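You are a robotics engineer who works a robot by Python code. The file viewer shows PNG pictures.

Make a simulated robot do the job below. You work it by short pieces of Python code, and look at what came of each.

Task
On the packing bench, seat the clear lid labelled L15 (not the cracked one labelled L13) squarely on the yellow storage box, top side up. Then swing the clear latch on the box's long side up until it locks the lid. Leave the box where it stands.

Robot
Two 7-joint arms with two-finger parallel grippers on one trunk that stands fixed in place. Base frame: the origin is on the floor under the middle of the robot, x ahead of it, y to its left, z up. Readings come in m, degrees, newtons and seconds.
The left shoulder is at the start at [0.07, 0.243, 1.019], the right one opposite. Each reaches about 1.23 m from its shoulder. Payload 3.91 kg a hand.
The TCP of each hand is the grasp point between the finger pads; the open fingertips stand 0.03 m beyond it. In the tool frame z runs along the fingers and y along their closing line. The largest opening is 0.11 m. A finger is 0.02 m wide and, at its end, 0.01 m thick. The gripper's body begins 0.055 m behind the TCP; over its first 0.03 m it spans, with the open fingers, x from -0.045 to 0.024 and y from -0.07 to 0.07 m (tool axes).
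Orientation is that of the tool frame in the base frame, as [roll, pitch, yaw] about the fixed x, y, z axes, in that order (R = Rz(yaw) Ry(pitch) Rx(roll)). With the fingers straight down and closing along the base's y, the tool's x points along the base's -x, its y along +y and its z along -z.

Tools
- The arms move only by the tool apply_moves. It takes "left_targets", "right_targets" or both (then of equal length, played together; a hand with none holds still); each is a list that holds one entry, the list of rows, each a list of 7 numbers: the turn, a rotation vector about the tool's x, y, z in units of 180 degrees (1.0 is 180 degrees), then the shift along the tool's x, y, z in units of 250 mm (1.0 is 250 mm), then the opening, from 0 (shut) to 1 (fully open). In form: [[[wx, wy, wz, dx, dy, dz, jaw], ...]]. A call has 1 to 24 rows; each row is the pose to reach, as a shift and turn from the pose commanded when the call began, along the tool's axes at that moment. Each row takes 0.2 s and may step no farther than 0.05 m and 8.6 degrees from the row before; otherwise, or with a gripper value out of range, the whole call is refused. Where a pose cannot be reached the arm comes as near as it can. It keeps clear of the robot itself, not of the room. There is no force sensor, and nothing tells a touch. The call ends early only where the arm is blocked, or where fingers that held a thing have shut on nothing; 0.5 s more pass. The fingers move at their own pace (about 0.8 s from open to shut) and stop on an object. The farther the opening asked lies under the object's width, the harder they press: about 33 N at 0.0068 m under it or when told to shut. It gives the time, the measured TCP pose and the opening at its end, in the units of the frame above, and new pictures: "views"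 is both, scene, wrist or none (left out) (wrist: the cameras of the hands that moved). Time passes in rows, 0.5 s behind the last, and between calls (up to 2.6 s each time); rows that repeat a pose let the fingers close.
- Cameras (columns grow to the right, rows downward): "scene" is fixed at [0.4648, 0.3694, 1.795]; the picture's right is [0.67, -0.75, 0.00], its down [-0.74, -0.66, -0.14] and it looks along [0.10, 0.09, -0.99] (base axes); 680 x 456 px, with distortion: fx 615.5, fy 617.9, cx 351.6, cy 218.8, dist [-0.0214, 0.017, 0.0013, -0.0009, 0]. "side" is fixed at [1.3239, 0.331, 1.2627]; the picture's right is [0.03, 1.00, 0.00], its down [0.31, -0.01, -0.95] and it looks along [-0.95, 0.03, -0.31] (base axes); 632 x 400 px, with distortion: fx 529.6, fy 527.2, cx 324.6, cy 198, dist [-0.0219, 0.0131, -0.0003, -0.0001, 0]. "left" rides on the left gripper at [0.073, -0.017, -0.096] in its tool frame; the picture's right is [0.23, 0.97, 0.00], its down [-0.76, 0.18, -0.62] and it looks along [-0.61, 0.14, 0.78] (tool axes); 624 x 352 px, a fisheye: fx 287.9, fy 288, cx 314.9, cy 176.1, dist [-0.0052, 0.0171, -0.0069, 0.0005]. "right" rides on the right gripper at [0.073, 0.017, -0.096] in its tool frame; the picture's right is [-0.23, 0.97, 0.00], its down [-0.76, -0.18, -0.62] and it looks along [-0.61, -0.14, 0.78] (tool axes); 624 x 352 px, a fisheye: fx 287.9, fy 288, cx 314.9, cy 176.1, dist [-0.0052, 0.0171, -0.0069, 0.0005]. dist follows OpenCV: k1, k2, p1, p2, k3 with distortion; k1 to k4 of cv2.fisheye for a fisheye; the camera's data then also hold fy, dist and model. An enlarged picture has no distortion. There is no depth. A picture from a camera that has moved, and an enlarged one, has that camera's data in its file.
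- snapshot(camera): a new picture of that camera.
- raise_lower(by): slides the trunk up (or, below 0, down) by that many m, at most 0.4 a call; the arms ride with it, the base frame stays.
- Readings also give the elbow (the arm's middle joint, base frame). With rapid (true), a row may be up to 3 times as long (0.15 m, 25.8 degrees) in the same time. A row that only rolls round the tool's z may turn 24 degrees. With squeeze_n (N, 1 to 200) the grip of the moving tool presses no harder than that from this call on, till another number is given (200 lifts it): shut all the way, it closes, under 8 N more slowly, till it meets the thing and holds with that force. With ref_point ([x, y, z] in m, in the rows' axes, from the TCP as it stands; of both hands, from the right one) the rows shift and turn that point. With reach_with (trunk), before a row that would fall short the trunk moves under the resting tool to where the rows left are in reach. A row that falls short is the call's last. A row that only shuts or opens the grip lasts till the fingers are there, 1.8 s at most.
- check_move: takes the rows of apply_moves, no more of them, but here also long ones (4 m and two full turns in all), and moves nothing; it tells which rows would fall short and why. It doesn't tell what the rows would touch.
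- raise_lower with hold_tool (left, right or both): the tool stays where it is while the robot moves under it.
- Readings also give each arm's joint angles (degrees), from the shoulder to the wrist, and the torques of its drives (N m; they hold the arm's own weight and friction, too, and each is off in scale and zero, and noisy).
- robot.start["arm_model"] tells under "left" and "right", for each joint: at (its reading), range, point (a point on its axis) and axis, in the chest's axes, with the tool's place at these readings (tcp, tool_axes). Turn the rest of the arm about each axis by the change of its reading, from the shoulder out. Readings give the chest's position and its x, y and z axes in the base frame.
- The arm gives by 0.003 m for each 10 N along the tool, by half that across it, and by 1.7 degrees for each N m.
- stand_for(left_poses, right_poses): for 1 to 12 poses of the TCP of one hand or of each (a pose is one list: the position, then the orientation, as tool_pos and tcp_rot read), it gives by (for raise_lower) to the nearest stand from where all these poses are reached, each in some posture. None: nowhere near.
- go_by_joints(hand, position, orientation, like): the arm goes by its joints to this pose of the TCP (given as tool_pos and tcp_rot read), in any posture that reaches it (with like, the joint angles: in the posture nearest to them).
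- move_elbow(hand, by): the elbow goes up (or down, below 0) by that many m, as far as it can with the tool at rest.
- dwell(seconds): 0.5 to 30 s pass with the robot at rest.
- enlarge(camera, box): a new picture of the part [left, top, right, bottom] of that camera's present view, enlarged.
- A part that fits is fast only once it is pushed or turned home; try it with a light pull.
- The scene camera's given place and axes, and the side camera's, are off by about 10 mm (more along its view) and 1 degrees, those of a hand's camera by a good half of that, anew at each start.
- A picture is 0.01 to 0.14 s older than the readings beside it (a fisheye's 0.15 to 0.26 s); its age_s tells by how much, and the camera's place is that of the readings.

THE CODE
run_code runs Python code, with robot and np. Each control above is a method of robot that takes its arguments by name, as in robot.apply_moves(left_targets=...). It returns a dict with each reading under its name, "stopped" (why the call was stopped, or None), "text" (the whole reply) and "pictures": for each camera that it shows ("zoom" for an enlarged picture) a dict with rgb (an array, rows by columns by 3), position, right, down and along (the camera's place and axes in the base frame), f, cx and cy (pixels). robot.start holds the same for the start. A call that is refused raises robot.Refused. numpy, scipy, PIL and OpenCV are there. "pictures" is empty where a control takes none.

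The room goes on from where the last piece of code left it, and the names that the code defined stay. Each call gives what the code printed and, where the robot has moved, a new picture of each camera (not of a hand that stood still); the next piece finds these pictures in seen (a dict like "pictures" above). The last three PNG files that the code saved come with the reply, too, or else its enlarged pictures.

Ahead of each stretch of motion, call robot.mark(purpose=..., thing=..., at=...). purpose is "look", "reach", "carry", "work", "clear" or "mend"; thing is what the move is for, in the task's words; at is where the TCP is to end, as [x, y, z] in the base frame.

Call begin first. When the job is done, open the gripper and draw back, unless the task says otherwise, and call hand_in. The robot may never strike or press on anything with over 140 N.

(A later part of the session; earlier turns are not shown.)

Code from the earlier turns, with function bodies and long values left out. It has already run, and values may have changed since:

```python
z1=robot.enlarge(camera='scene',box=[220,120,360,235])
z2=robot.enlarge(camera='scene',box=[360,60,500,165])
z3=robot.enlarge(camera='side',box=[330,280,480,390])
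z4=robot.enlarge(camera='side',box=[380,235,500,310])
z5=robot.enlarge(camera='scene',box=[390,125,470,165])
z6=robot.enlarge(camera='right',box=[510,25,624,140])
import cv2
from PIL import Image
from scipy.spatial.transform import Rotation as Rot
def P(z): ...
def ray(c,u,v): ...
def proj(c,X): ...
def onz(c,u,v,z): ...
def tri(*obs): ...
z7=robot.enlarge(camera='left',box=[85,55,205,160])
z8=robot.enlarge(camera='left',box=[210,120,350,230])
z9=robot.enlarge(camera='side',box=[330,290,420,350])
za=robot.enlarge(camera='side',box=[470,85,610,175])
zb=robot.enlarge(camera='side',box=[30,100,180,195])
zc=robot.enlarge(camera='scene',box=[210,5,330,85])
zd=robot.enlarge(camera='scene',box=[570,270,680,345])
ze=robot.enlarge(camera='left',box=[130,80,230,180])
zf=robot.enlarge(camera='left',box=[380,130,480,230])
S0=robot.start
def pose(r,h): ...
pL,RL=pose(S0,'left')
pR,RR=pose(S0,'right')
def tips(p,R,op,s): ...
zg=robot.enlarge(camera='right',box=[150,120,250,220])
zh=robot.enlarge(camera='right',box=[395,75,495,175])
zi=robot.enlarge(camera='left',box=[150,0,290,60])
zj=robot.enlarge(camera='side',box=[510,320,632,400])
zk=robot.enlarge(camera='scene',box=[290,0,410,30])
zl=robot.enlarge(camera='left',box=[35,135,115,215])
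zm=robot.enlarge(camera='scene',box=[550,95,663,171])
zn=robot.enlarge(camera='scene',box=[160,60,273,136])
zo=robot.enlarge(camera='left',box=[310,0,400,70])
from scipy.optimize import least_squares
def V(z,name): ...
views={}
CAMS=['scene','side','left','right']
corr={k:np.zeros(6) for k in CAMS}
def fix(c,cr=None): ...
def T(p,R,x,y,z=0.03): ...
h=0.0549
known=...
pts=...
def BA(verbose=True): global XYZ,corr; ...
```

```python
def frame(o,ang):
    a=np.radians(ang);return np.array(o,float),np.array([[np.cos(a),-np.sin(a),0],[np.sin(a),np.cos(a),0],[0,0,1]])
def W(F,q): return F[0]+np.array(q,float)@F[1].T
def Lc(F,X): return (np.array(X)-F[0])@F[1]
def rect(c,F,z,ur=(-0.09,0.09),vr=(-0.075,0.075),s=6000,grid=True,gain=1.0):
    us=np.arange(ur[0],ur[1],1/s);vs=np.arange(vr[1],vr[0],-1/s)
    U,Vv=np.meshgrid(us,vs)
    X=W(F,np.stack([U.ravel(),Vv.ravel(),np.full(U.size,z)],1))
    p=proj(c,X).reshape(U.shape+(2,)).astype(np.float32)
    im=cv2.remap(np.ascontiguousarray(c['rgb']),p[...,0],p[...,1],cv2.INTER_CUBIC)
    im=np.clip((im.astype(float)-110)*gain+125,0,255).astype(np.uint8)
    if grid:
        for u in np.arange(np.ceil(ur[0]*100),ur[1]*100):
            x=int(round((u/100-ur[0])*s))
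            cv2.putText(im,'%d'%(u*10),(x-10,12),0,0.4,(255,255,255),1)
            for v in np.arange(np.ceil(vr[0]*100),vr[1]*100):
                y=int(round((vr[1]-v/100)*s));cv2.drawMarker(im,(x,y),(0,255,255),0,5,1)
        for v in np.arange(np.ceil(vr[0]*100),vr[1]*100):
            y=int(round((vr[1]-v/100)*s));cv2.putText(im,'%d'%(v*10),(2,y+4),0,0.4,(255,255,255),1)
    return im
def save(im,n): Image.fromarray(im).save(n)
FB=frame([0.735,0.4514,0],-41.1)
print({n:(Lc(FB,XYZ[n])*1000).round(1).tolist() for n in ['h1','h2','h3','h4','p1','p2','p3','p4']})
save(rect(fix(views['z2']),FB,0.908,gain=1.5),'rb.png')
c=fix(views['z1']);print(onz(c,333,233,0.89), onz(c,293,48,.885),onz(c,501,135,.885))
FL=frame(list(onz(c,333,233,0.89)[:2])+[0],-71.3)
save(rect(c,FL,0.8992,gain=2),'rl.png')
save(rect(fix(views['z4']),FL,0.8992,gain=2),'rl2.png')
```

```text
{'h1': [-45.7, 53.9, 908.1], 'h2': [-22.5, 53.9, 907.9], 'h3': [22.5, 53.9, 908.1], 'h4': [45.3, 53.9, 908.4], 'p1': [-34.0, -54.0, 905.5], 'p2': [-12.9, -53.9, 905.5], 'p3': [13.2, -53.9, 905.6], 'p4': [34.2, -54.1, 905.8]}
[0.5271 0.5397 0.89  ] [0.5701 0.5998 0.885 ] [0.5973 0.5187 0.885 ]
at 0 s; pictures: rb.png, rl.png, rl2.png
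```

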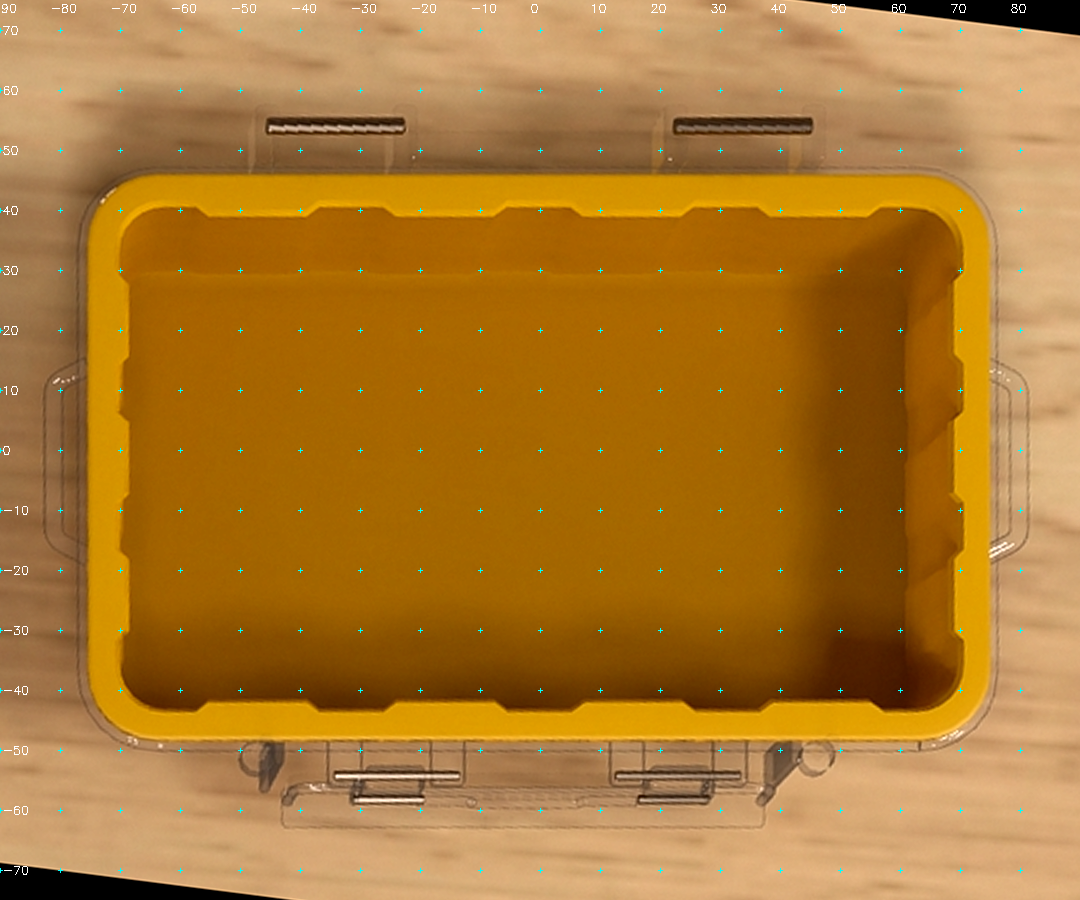

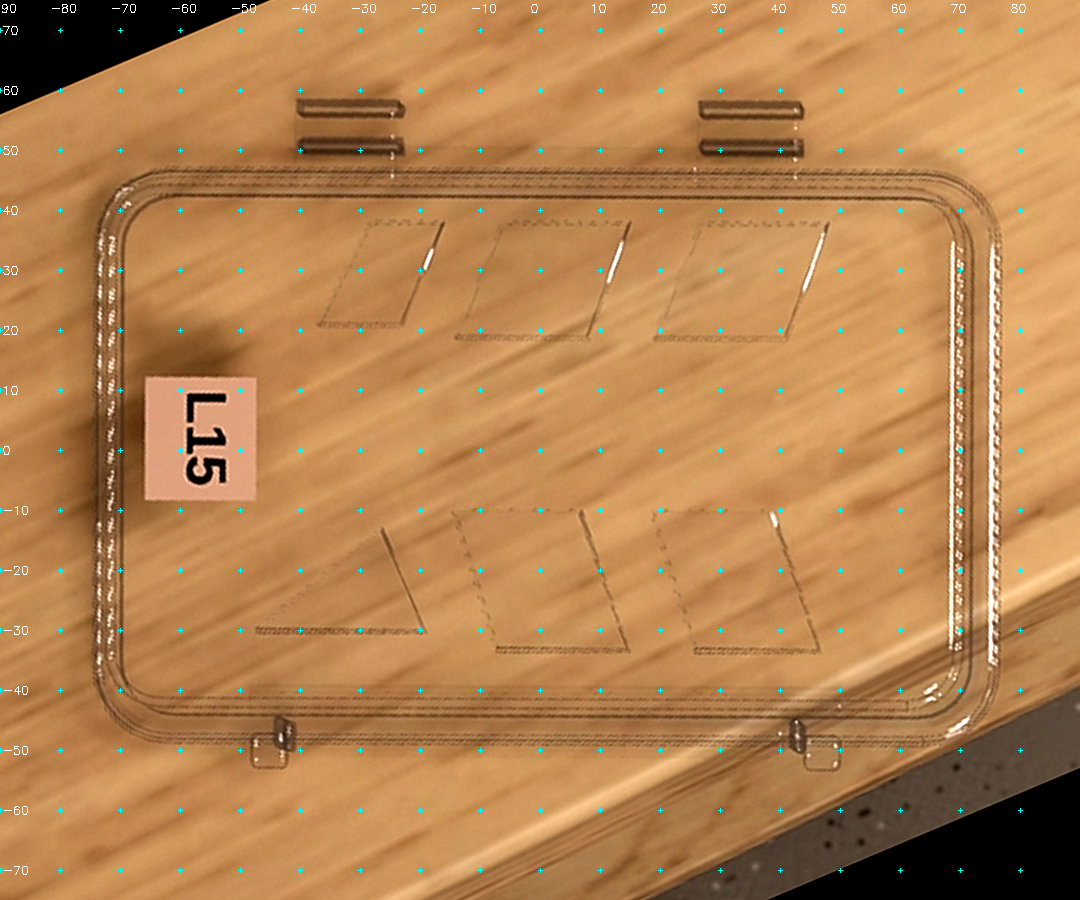

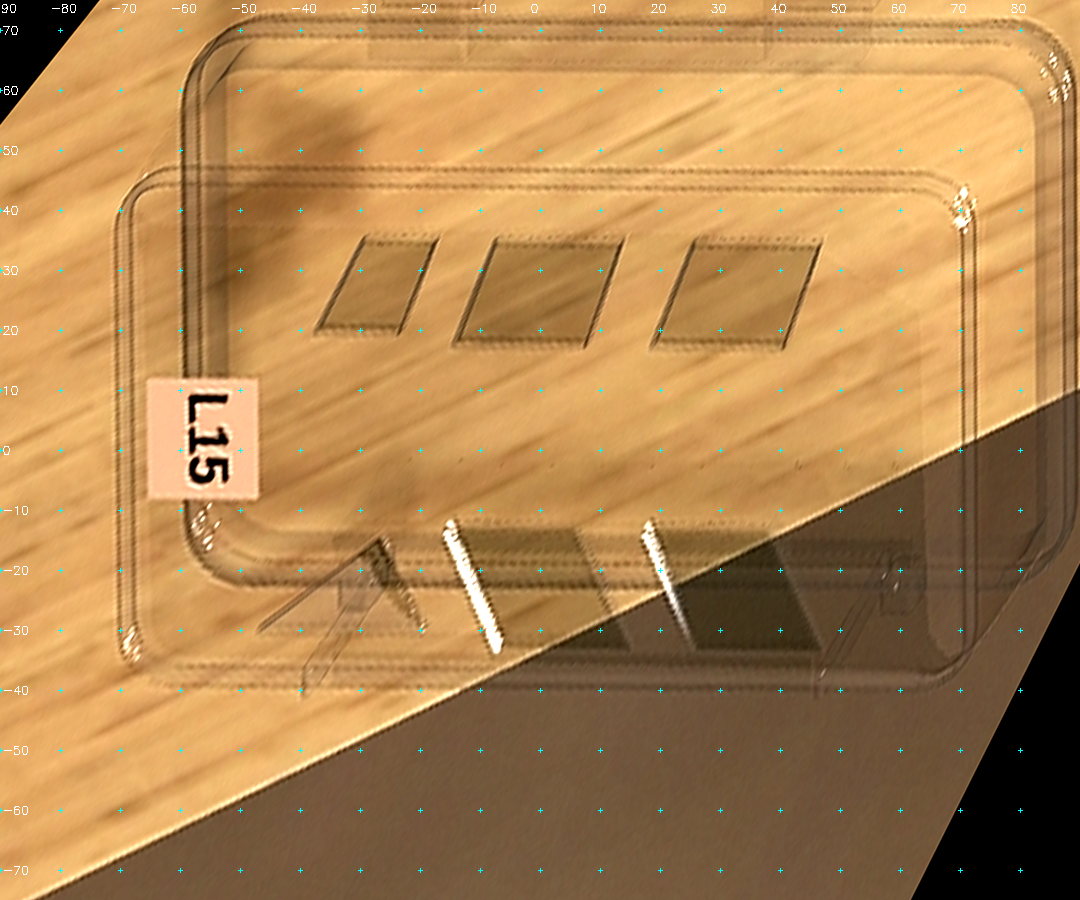

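```python
def hp(im,s1=1.0,s2=8):
    g=im.astype(np.float32).mean(2);return cv2.GaussianBlur(g,(0,0),s1)-cv2.GaussianBlur(g,(0,0),s2)
def sweep(c1,c2,F,ur,vr,zs,s=2000):
    out=[]
    for z in zs:
        a=hp(rect(c1,F,z,ur,vr,s,False));b=hp(rect(c2,F,z,ur,vr,s,False))
        out.append(np.corrcoef(a.ravel(),b.ravel())[0,1])
    i=np.argmax(out);return round(zs[i],4),round(out[i],2)
zp=robot.enlarge(camera='scene',box=[270,30,400,160]);views['zp']=V(zp,'scene')
zq=robot.enlarge(camera='side',box=[420,270,560,370]);views['zq']=V(zq,'side')
zs=np.arange(0.86,0.90,0.0005)
print(sweep(fix(views['zp']),fix(views['zi']),FB,(-0.19,-0.11),(0.0,0.08),zs))
print(sweep(fix(views['zp']),fix(views['zq']),FB,(-0.19,-0.13),(0.0,0.08),zs))
print(sweep(fix(views['zi']),fix(views['zq']),FB,(-0.19,-0.13),(0.0,0.08),zs))
zs=np.arange(0.89,0.92,0.0002)
print('rim',sweep(fix(views['z2']),fix(views['z3']),FB,(-0.06,0.06),(-0.046,-0.038),zs,6000))
print('rim',sweep(fix(views['z2']),fix(views['z7']),FB,(-0.06,0.06),(-0.046,-0.038),zs,6000))
save(rect(fix(views['z3']),FB,0.905,gain=1.5),'rb2.png')
def big(c,box,k=3,gain=2.0,n='b.png'):
    im=c['rgb'][box[1]:box[3],box[0]:box[2]]
    im=cv2.resize(im,None,fx=k,fy=k,interpolation=cv2.INTER_CUBIC).astype(float)
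    im=np.clip((im-im.mean((0,1)))*gain+128,0,255).astype(np.uint8)
    if n: save(im,n)
    return im
big(views['z4'],[120,170,580,330],3,2.5,'b1.png')
big(views['z3'],[280,120,560,380],4,2,'b2.png')
```

```text
(np.float64(0.88), np.float64(0.24))
(np.float64(0.88), np.float64(0.97))
(np.float64(0.88), np.float64(0.38))
rim (np.float64(0.9088), np.float64(0.75))
rim (np.float64(0.9084), np.float64(0.91))
at 0 s; pictures: rb2.png, b1.png, b2.png
```

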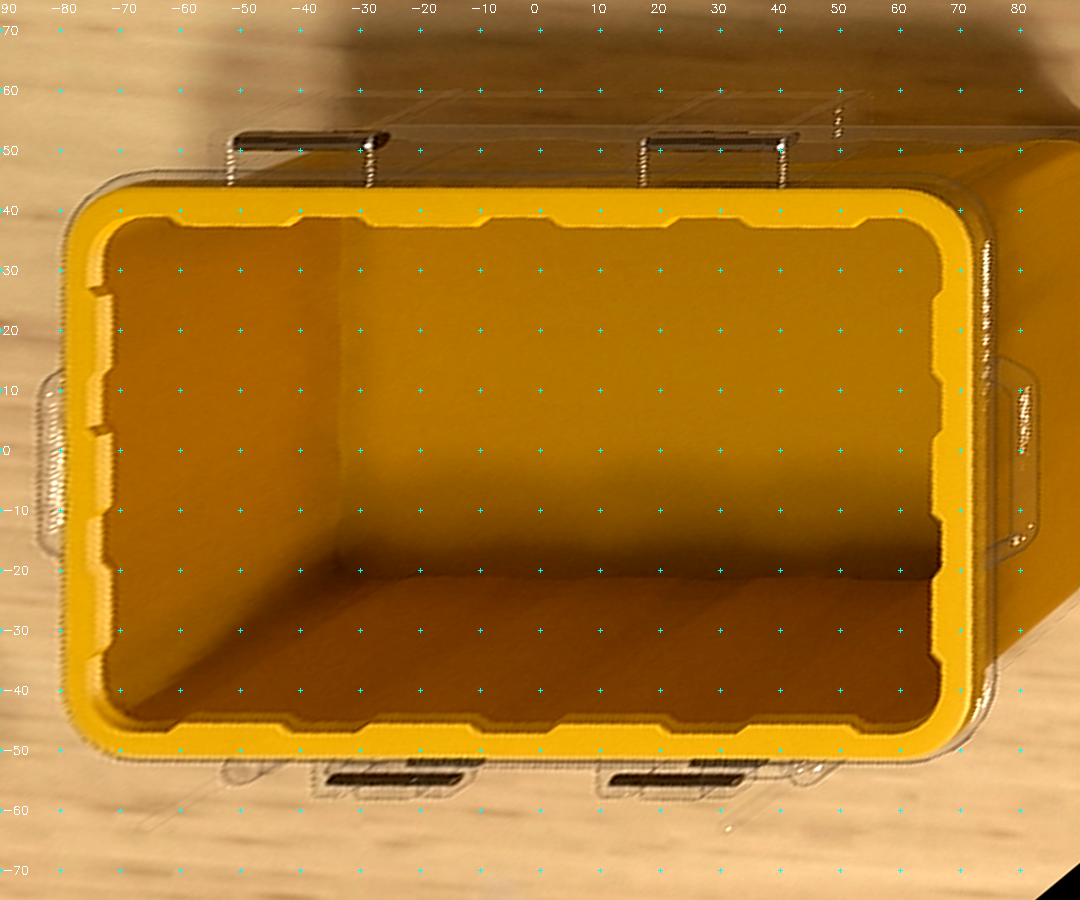

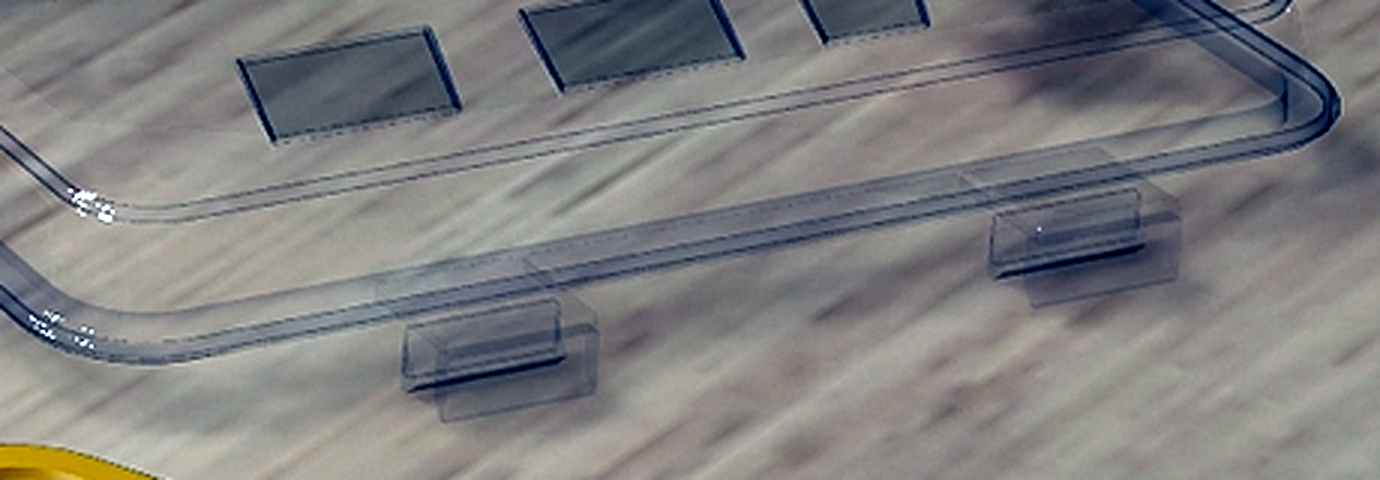

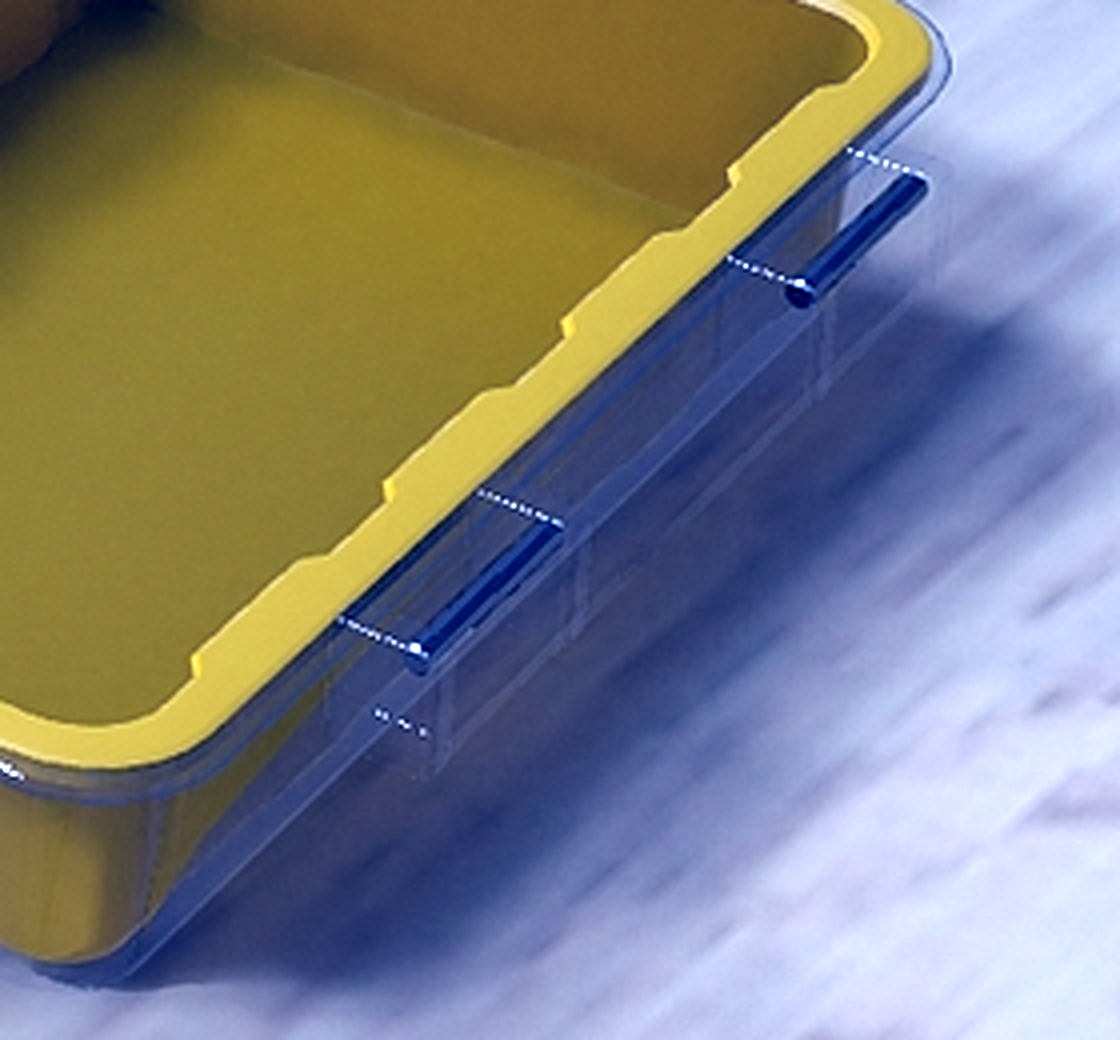

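```python
cR=fix(V(S0['pictures']['right'],'right'))
print(proj(cR,W(FB,[[-.05,-.058,.895],[.05,-.058,.895]])))
zr=robot.enlarge(camera='right',box=[525,52,575,104]);views['zr']=V(zr,'right')
zs_=robot.enlarge(camera='left',box=[100,68,145,113]);views['zs']=V(zs_,'left')
print(views['zr']['f'],views['zs']['f'])
def big(c,box,k=3,gain=2.0,n='b.png'):
    im=c['rgb'][box[1]:box[3],box[0]:box[2]]
    im=cv2.resize(im,None,fx=k,fy=k,interpolation=cv2.INTER_CUBIC).astype(float)
    im=np.clip((im-im.mean())*gain+128,0,255).astype(np.uint8)
    if n: save(im,n)
    return im
big(views['zr'],[0,0,624,624],2,1.4,'b1.png')
big(views['zs'],[0,0,624,624],2,1.4,'b2.png')
big(views['z5'],[40,150,660,360],2.3,2.2,'b3.png');
```

```text
[[571.4936  37.0371]
 [535.1392  87.5715]]
1316.4 2072.2
at 0 s; pictures: b1.png, b2.png, b3.png
```

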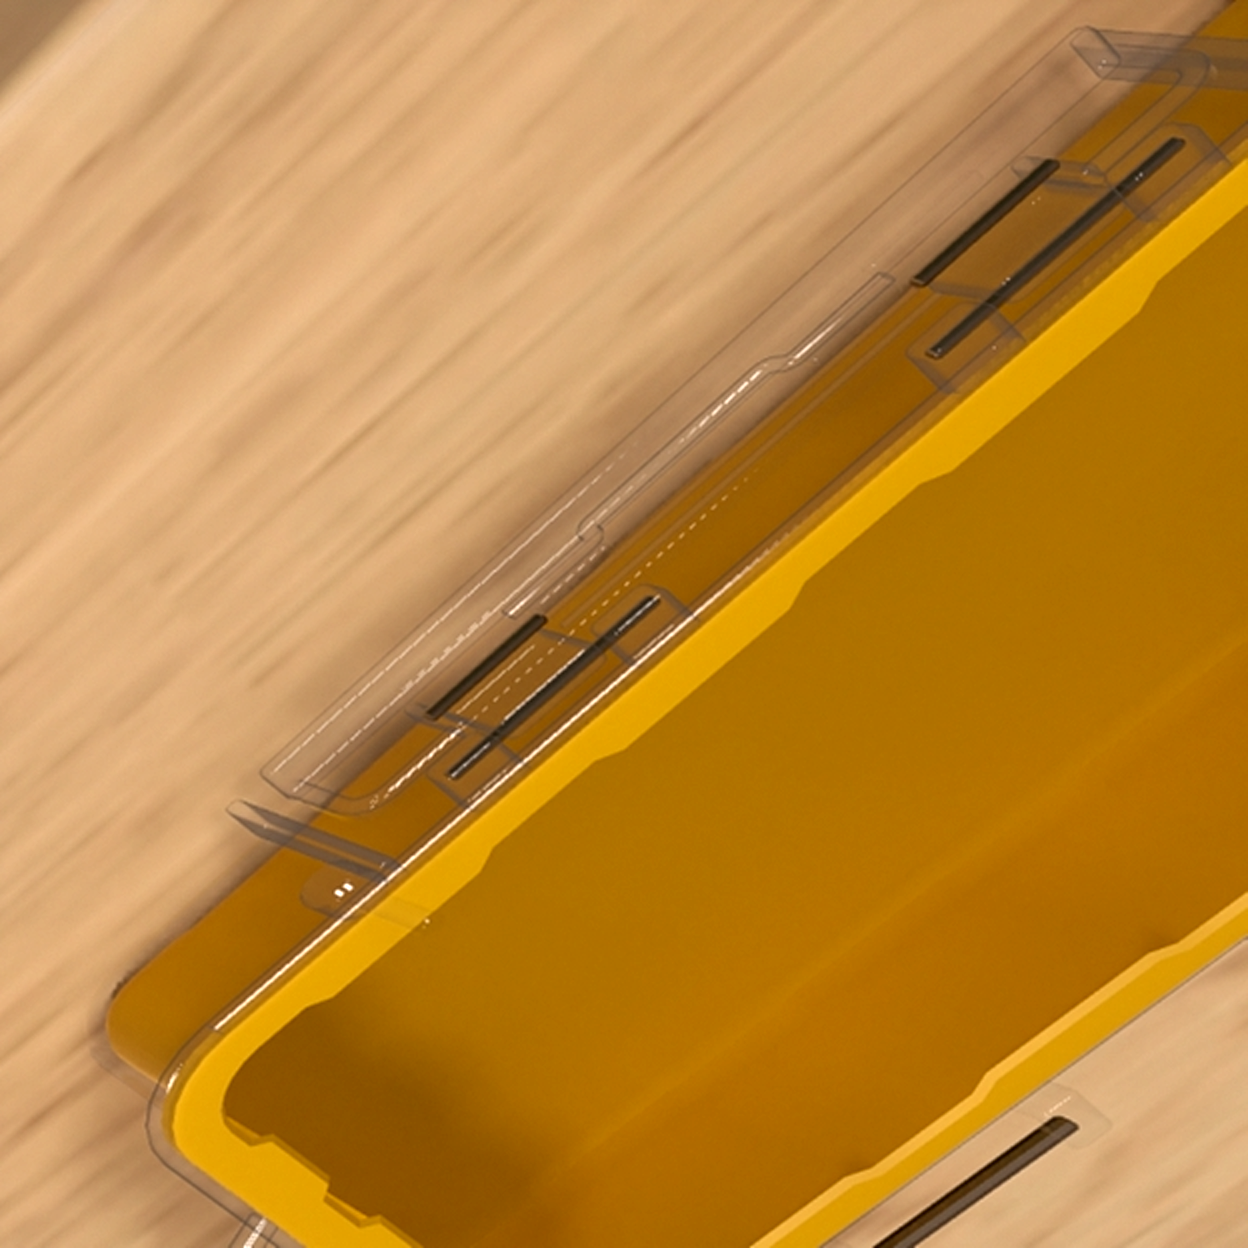

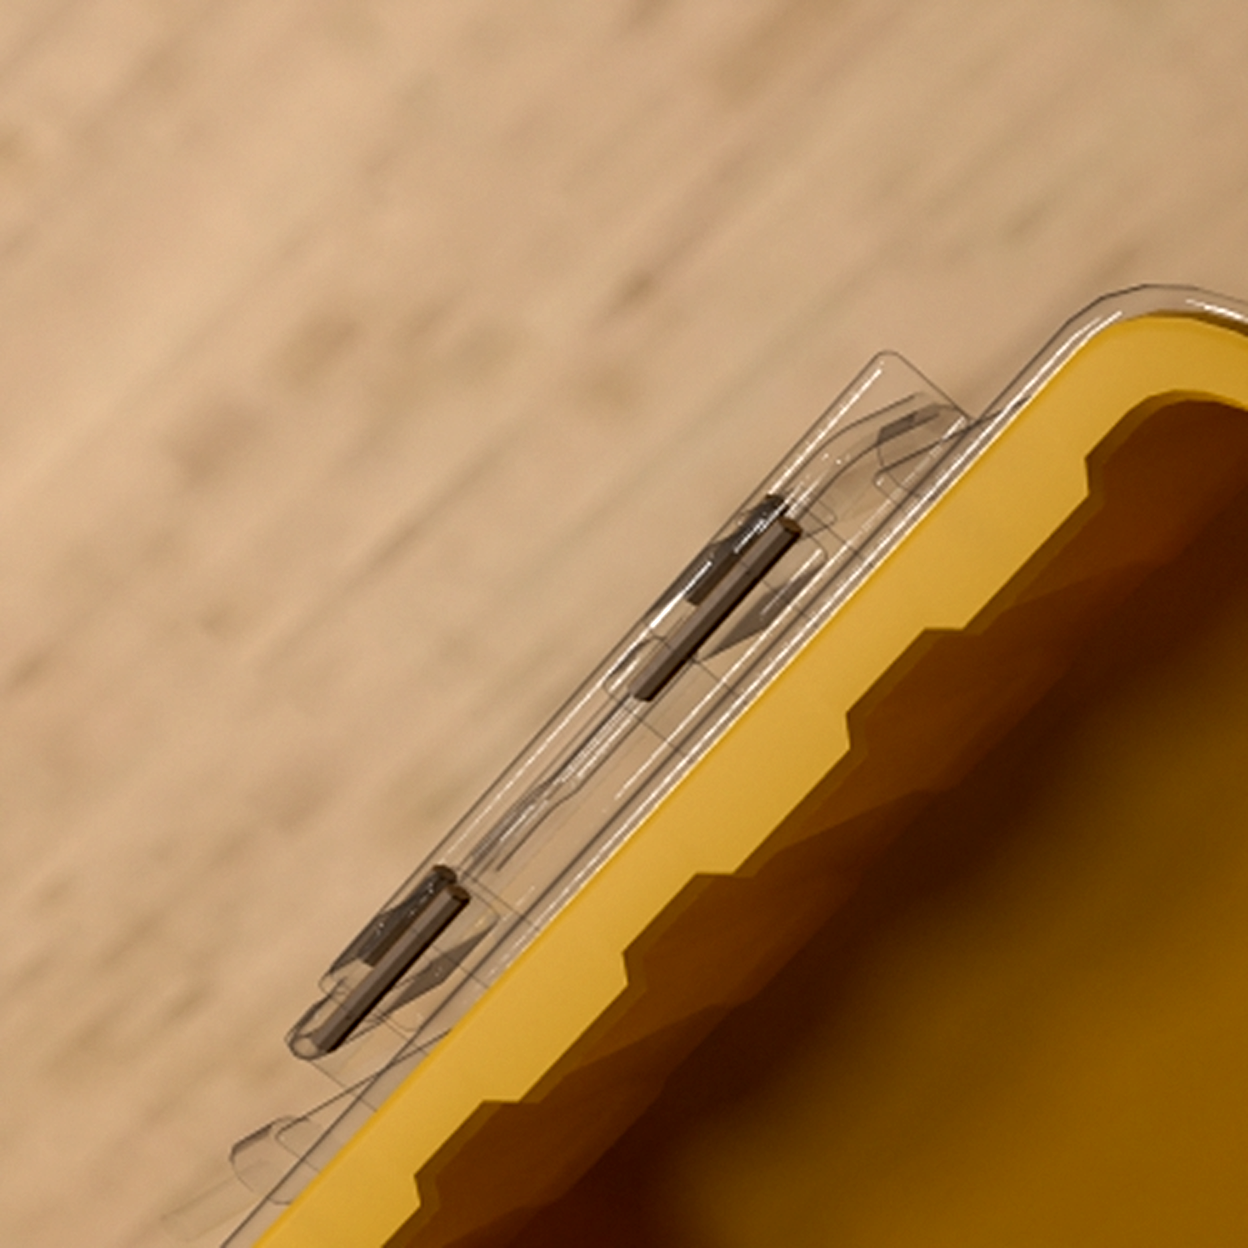

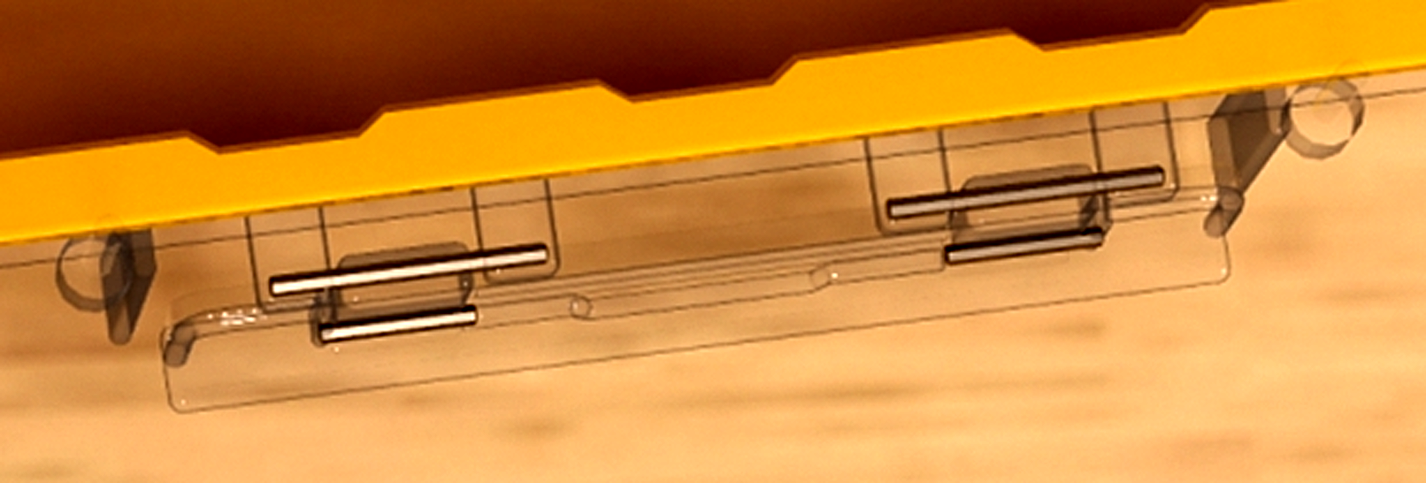

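```python
def tb(*obs,F=None):
    X,e=tri(*[(fix(views[v]),u,w) for v,u,w in obs]);return (Lc(F or FB,X)*1000).round(1),e
print('main',tb(('z5',158,274),('zr',591,70)),tb(('z5',547,227),('zr',224,388)))
print('2nd',tb(('z5',178,296),('zr',527,80)),tb(('z5',247,287),('zr',458,141)),tb(('z5',451,262),('zr',271,309)),tb(('z5',520,254),('zr',214,357)))
print('corner',tb(('z5',115,329),('zr',542,13),('zs',444,175)),tb(('z5',575,271),('zr',131,386),('zs',160,492)))
print('side bottom',tb(('z5',115,305),('zr',551,37)),tb(('z5',570,249),('zr',146,396)))
print('knob',tb(('z5',292,283),('zr',390,181)),tb(('z5',398,270),('zr',296,266)))
print('rib tip',tb(('z5',570,250),('zr',115,403)))
# vertical rectification
def rectv(c,F,v,ur=(-0.06,0.06),zr_=(0.87,0.935),s=10000,gain=1.5):
    us=np.arange(ur[0],ur[1],1/s);zz=np.arange(zr_[1],zr_[0],-1/s)
    U,Z=np.meshgrid(us,zz)
    X=W(F,np.stack([U.ravel(),np.full(U.size,v),Z.ravel()],1))
    p=proj(c,X).reshape(U.shape+(2,)).astype(np.float32)
    im=cv2.remap(np.ascontiguousarray(c['rgb']),p[...,0],p[...,1],cv2.INTER_CUBIC)
    im=np.clip((im.astype(float)-110)*gain+125,0,255).astype(np.uint8)
    for u in np.arange(np.ceil(ur[0]*100),ur[1]*100):
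        x=int(round((u/100-ur[0])*s));cv2.putText(im,'%d'%(u*10),(x-10,12),0,0.4,(255,255,255),1)
        for z in np.arange(np.ceil(zr_[0]*100),zr_[1]*100):
            y=int(round((zr_[1]-z/100)*s));cv2.drawMarker(im,(x,y),(0,255,255),0,5,1);cv2.putText(im,'%d'%(z*10),(2,y+4),0,0.4,(255,255,255),1)
    return im
save(rectv(fix(views['zr']),FB,-0.057),'b1.png')
# L13's latch-side detail (same shape as L15)
zt=robot.enlarge(camera='left',box=[222,150,275,200]);views['zt']=V(zt,'left')
zu=robot.enlarge(camera='left',box=[270,125,325,180]);views['zu']=V(zu,'left')
big(views['zt'],[0,0,624,624],2,2.5,'b2.png');big(views['zu'],[0,0,624,624],2,2.5,'b3.png');
```

```text
main (array([-33.7, -53.6, 905.3]), [0.2, 0.2]) (array([ 34.3, -53.9, 905.3]), [0.2, 0.2])
2nd (array([-29.8, -56.4, 898.9]), [0.3, 0.3]) (array([-17.7, -56.4, 898.9]), [0.3, 0.3]) (array([ 18.3, -56.5, 899.3]), [0.4, 0.4]) (array([ 30.2, -56.7, 899.3]), [0.1, 0.1])
corner (array([-40.5, -59. , 890.6]), [0.4, 0.4, 0.1]) (array([ 41.2, -59.3, 892.1]), [0.6, 0.4, 0.8])
side bottom (array([-39.3, -54.5, 892. ]), [1.2, 1.2]) (array([ 40.7, -55.3, 892.7]), [0.5, 0.5])
knob (array([ -9.1, -55.6, 893.9]), [0.2, 0.2]) (array([  9.6, -55.8, 894.3]), [0.2, 0.2])
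rib tip (array([ 43. , -53.5, 885.4]), [1.3, 1.3])
at 0 s; pictures: b1.png, b2.png, b3.png
```

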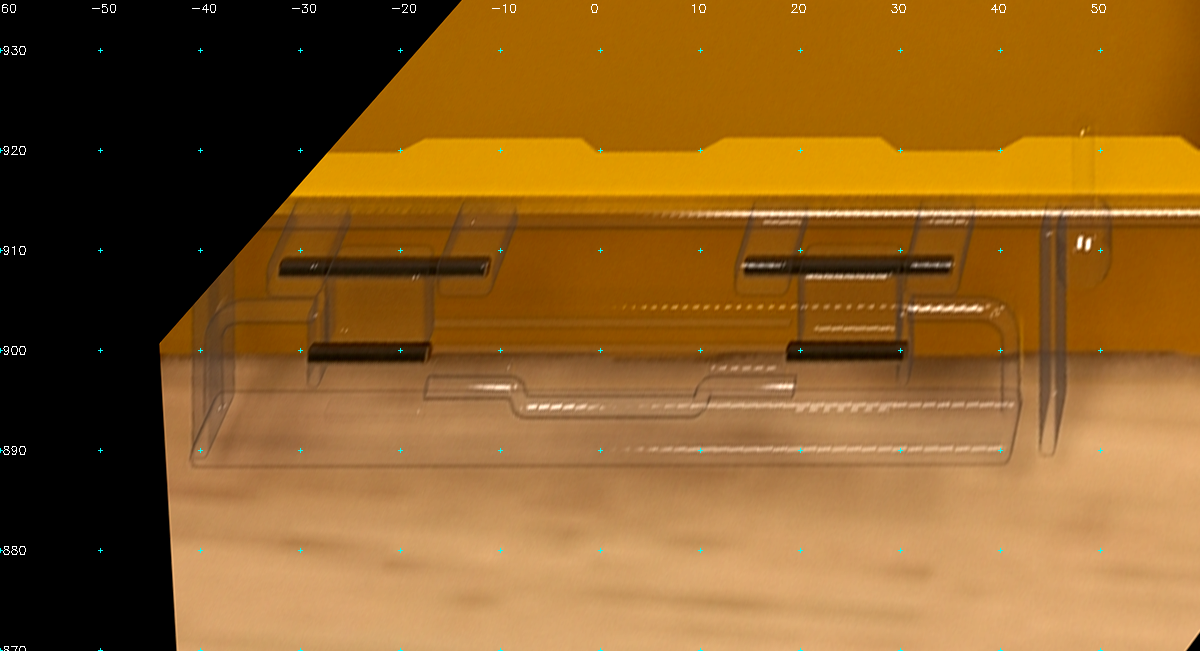

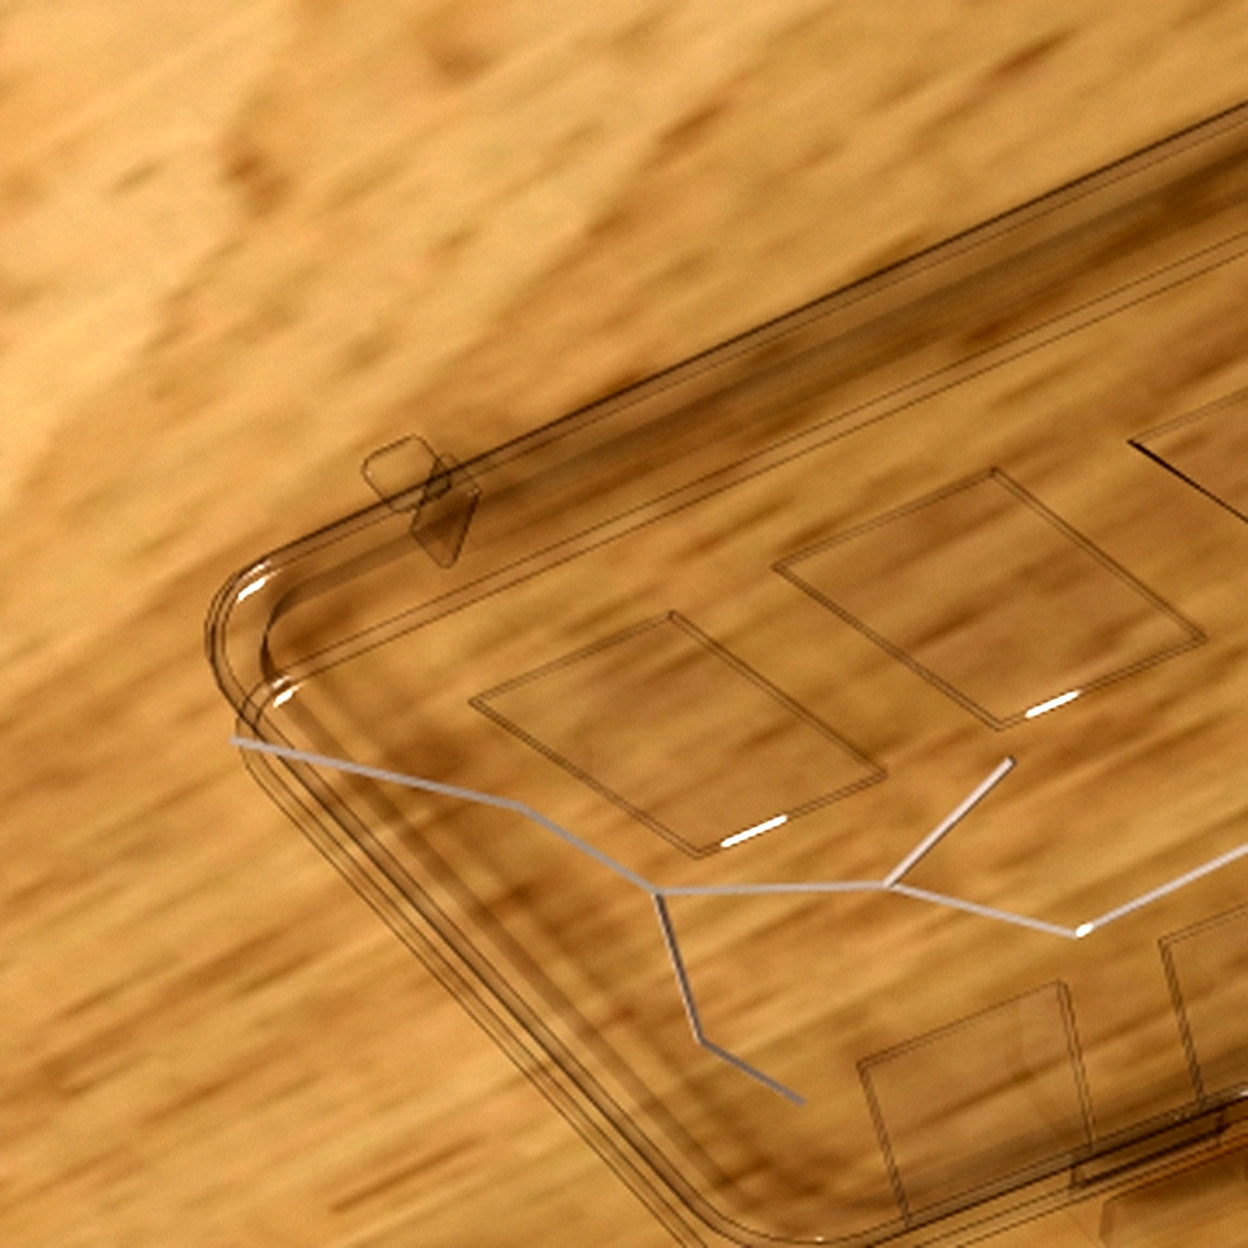

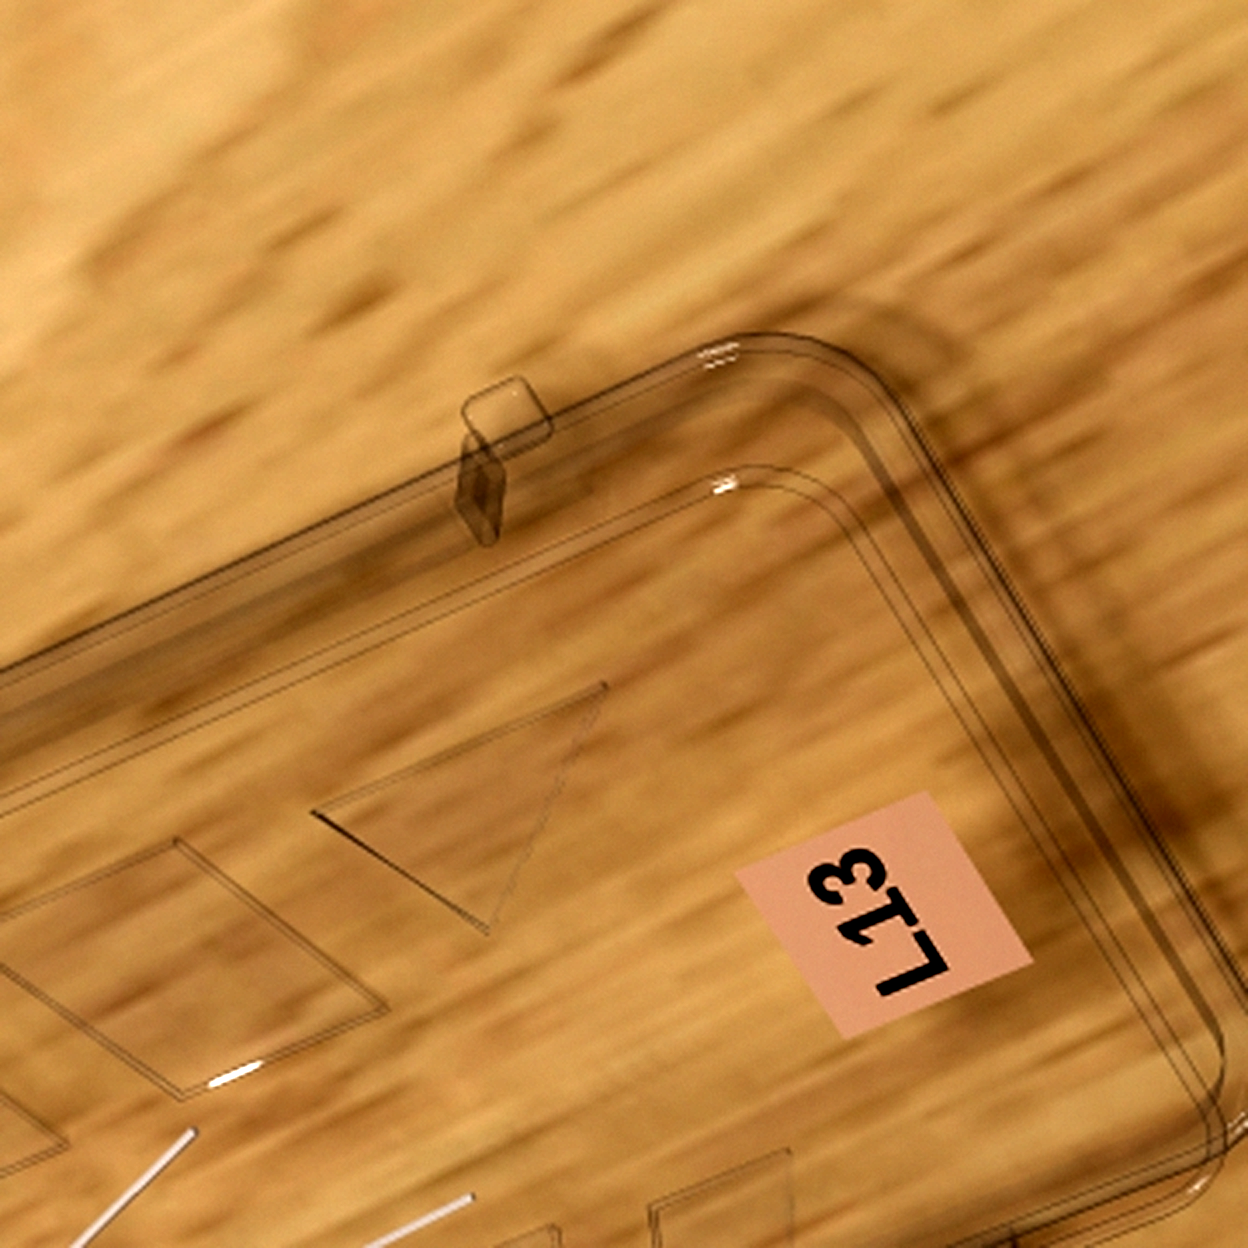

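```python
cmd={'left':[pL.copy(),RL.copy(),1.0],'right':[pR.copy(),RR.copy(),1.0]}
def Rdown(ang): return frame([0,0,0],ang)[1]@np.diag([-1.,1,-1])
def slerp(R0,R1,t): return R0@Rot.from_rotvec(Rot.from_matrix(R0.T@R1).as_rotvec()*t).as_matrix()
def rows(hand,poses):
    p0,R0,_=cmd[hand]
    return [[float(x) for x in list(Rot.from_matrix(R0.T@R).as_rotvec()/np.pi)+list(R0.T@(p-p0)/0.25)+[j]] for p,R,j in poses]
def ease(t): return t*t*(3-2*t)
def line(hand,p1,R1=None,j1=None,n=8,via=None,start=None):
    p0,R0,j0=start or cmd[hand];p1=np.array(p1,float)
    R1=R0 if R1 is None else R1;j1=j0 if j1 is None else j1;out=[]
    for i in range(1,n+1):
        t=ease(i/n)
        p=p0+(p1-p0)*t if via is None else (1-t)**2*p0+2*t*(1-t)*np.array(via)+t*t*p1
        out.append((p,slerp(R0,R1,t),j0+(j1-j0)*t))
    return out
def go(left=None,right=None,check=False,**kw):
    global last
    a={}
    if left: a['left_targets']=[rows('left',left)]
    if right: a['right_targets']=[rows('right',right)]
    if check:
        r=robot.check_move(**a);print(r['text']);return r
    r=robot.apply_moves(**a,**kw);last=r
    for h_,ps in(('left',left),('right',right)):
        if ps:
            cmd[h_]=[ps[-1][0].copy(),ps[-1][1].copy(),ps[-1][2]]
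            p,R=pose(r,h_)
            print(h_,'pos',p,'err mm',((p-cmd[h_][0])*1000).round(1),'rot err',np.degrees(Rot.from_matrix(R@cmd[h_][1].T).as_rotvec()).round(2),'open',r[h_+'_opening'],'\n q',r[h_+'_joint angles'],'tau',r[h_+'_joint torques'])
    print('stopped',r['stopped'],'t',r['time'])
    if r['stopped']: print(r['text'])
    return r
FL=frame(W(frame([0.5271,0.5397,0],-71.3),[-0.001,0.001,0]),-71.55)
print(FL[0])
hov=W(FL,[0,-0.001,0.965])
pl=line('left',hov,Rdown(-71.55),n=14,via=[hov[0],hov[1],1.10])
go(left=pl,check=True)
def Rlatch(al,sgn):
    a=np.radians(al);z=FB[1]@np.array([0,np.sin(a),-np.cos(a)]);x=FB[1]@np.array([sgn,0,0.]);return np.stack([x,np.cross(z,x),z],1)
for sgn in (1,-1):
    R1=Rlatch(60,sgn);print(sgn,np.degrees(Rot.from_matrix(RR.T@R1).magnitude()))
    go(right=line('right',W(FB,[0,-0.07,0.926]),R1,n=24),check=True)
c=fix(V(S0['pictures']['scene'],'scene'))
print('edge',Lc(FB,onz(c,430,211,0.88)),Lc(FB,onz(c,600,201,0.88)),'scale',Lc(FB,onz(c,540,150,0.899)))
```

```text
[0.5277 0.541  0.    ]
every row is in reach
1 144.53695477805232
every row is in reach
-1 71.67884537434828
every row is in reach
edge [-0.0117 -0.143   0.88  ] [ 0.2443 -0.1604  0.88  ] scale [ 0.1607 -0.076   0.899 ]
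at 0 s; pictures: scene, side
```

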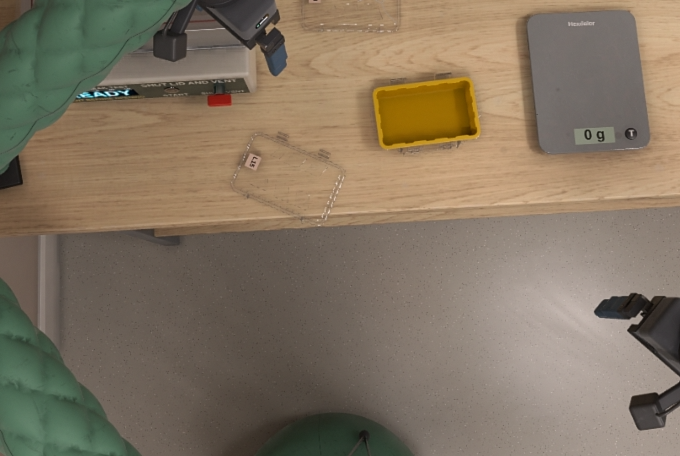

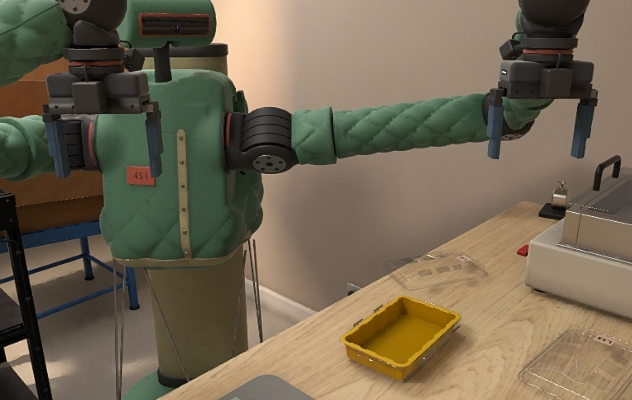

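```python
hov=W(FL,[0,-0.001,0.955])
robot.mark(purpose='reach',thing='clear lid labelled L15',at=[float(x) for x in W(FL,[0,-0.001,0.914])])
r=go(left=line('left',hov,Rdown(-71.55),n=14,via=[hov[0],hov[1],1.09]))
def Z(n,cam,box):
    views[n]=V(robot.enlarge(camera=cam,box=[int(b) for b in box]),cam);return views[n]
```

```text
left pos [0.5246 0.5395 0.9571] err mm [-2.2 -1.2  2.1] rot err [0.19 0.06 0.35] open 0.1097 
 q [123.8, 90.5, -106.9, 124.5, 99.2, -104.0, -36.1] tau [17.79, -22.09, 18.07, -2.05, 0.19, 0.01, -0.14]
stopped None t 3.9
at 4 s; pictures: scene, left, side
```

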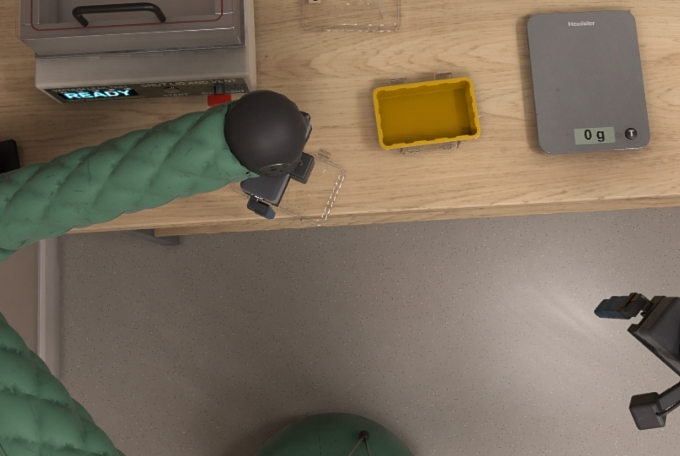

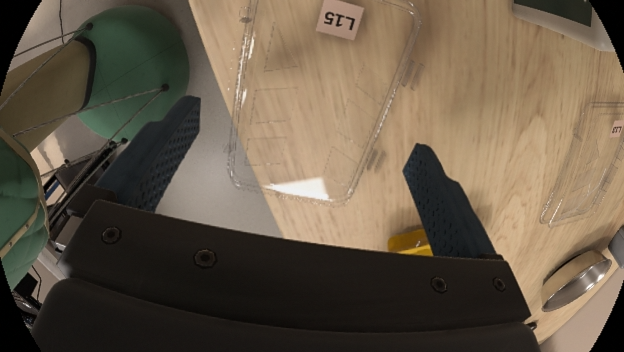

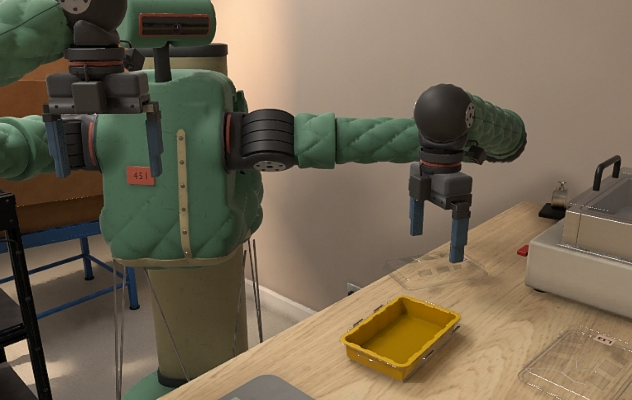

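```python
s=robot.snapshot(camera='left');print(s['text'],s.keys());print({a:b for a,b in s['pictures']['left'].items() if a!='rgb'})
print(r['text'])
Z('a1','left',[215,0,435,215]);Z('a2','left',[215,0,300,100]);Z('a3','side',[380,215,500,295])
save(rect(fix(views['a1']),FL,0.8992,gain=1.5),'b1.png')
big(views['a2'],[0,0,624,624],2,1.8,'b2.png');big(views['a3'],[0,0,632,400],2,1.8,'b3.png');
```

```text
taken dict_keys(['stopped', 'text', 'taken', 'pictures'])
{'position': array([0.4865, 0.6033, 1.0535]), 'right': array([ 0.8483,  0.5295, -0.002 ]), 'down': array([ 0.4157, -0.6637,  0.6218]), 'along': array([ 0.3279, -0.5283, -0.7832]), 'f': 287.9, 'cx': 314.9, 'cy': 176.1, 'fy': 288.0, 'dist': array([-0.0052,  0.0171, -0.0069,  0.0005]), 'model': 'fisheye', 'age_s': 0.206}
time: 3.9
left_tool_pos: [0.5246, 0.5395, 0.9571]
left_tcp_rot: [180.0, -0.2, 108.8]
left_opening: 0.1097
left_joint angles: [123.8, 90.5, -106.9, 124.5, 99.2, -104.0, -36.1]
left_joint torques: [17.79, -22.09, 18.07, -2.05, 0.19, 0.01, -0.14]
left_elbow: [0.1032, 0.7826, 1.0252]
right_tool_pos: [0.6379, 0.0751, 1.1155]
right_tcp_rot: [-179.9, 0.0, -180.0]
right_opening: 0.1099
right_joint angles: [96.0, 18.0, -64.1, 103.6, -77.2, 115.2, -90.3]
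right_joint torques: [43.4, 0.75, 19.31, -4.03, -0.07, -0.37, 0.0]
right_elbow: [0.5885, -0.3753, 1.0882]
left joints allow a turn about the tool's z of: [130.0, -210.0]
trunk travel left (down, up): [-0.464, 0.476]
chest position: [0.0075, 0.0033, 1.0185]
chest axes: [[1.0, 0.0, -0.0077], [0.0, 1.0, -0.0041], [0.0077, 0.0041, 1.0]]
at 4 s; pictures: b1.png, b2.png, b3.png
```

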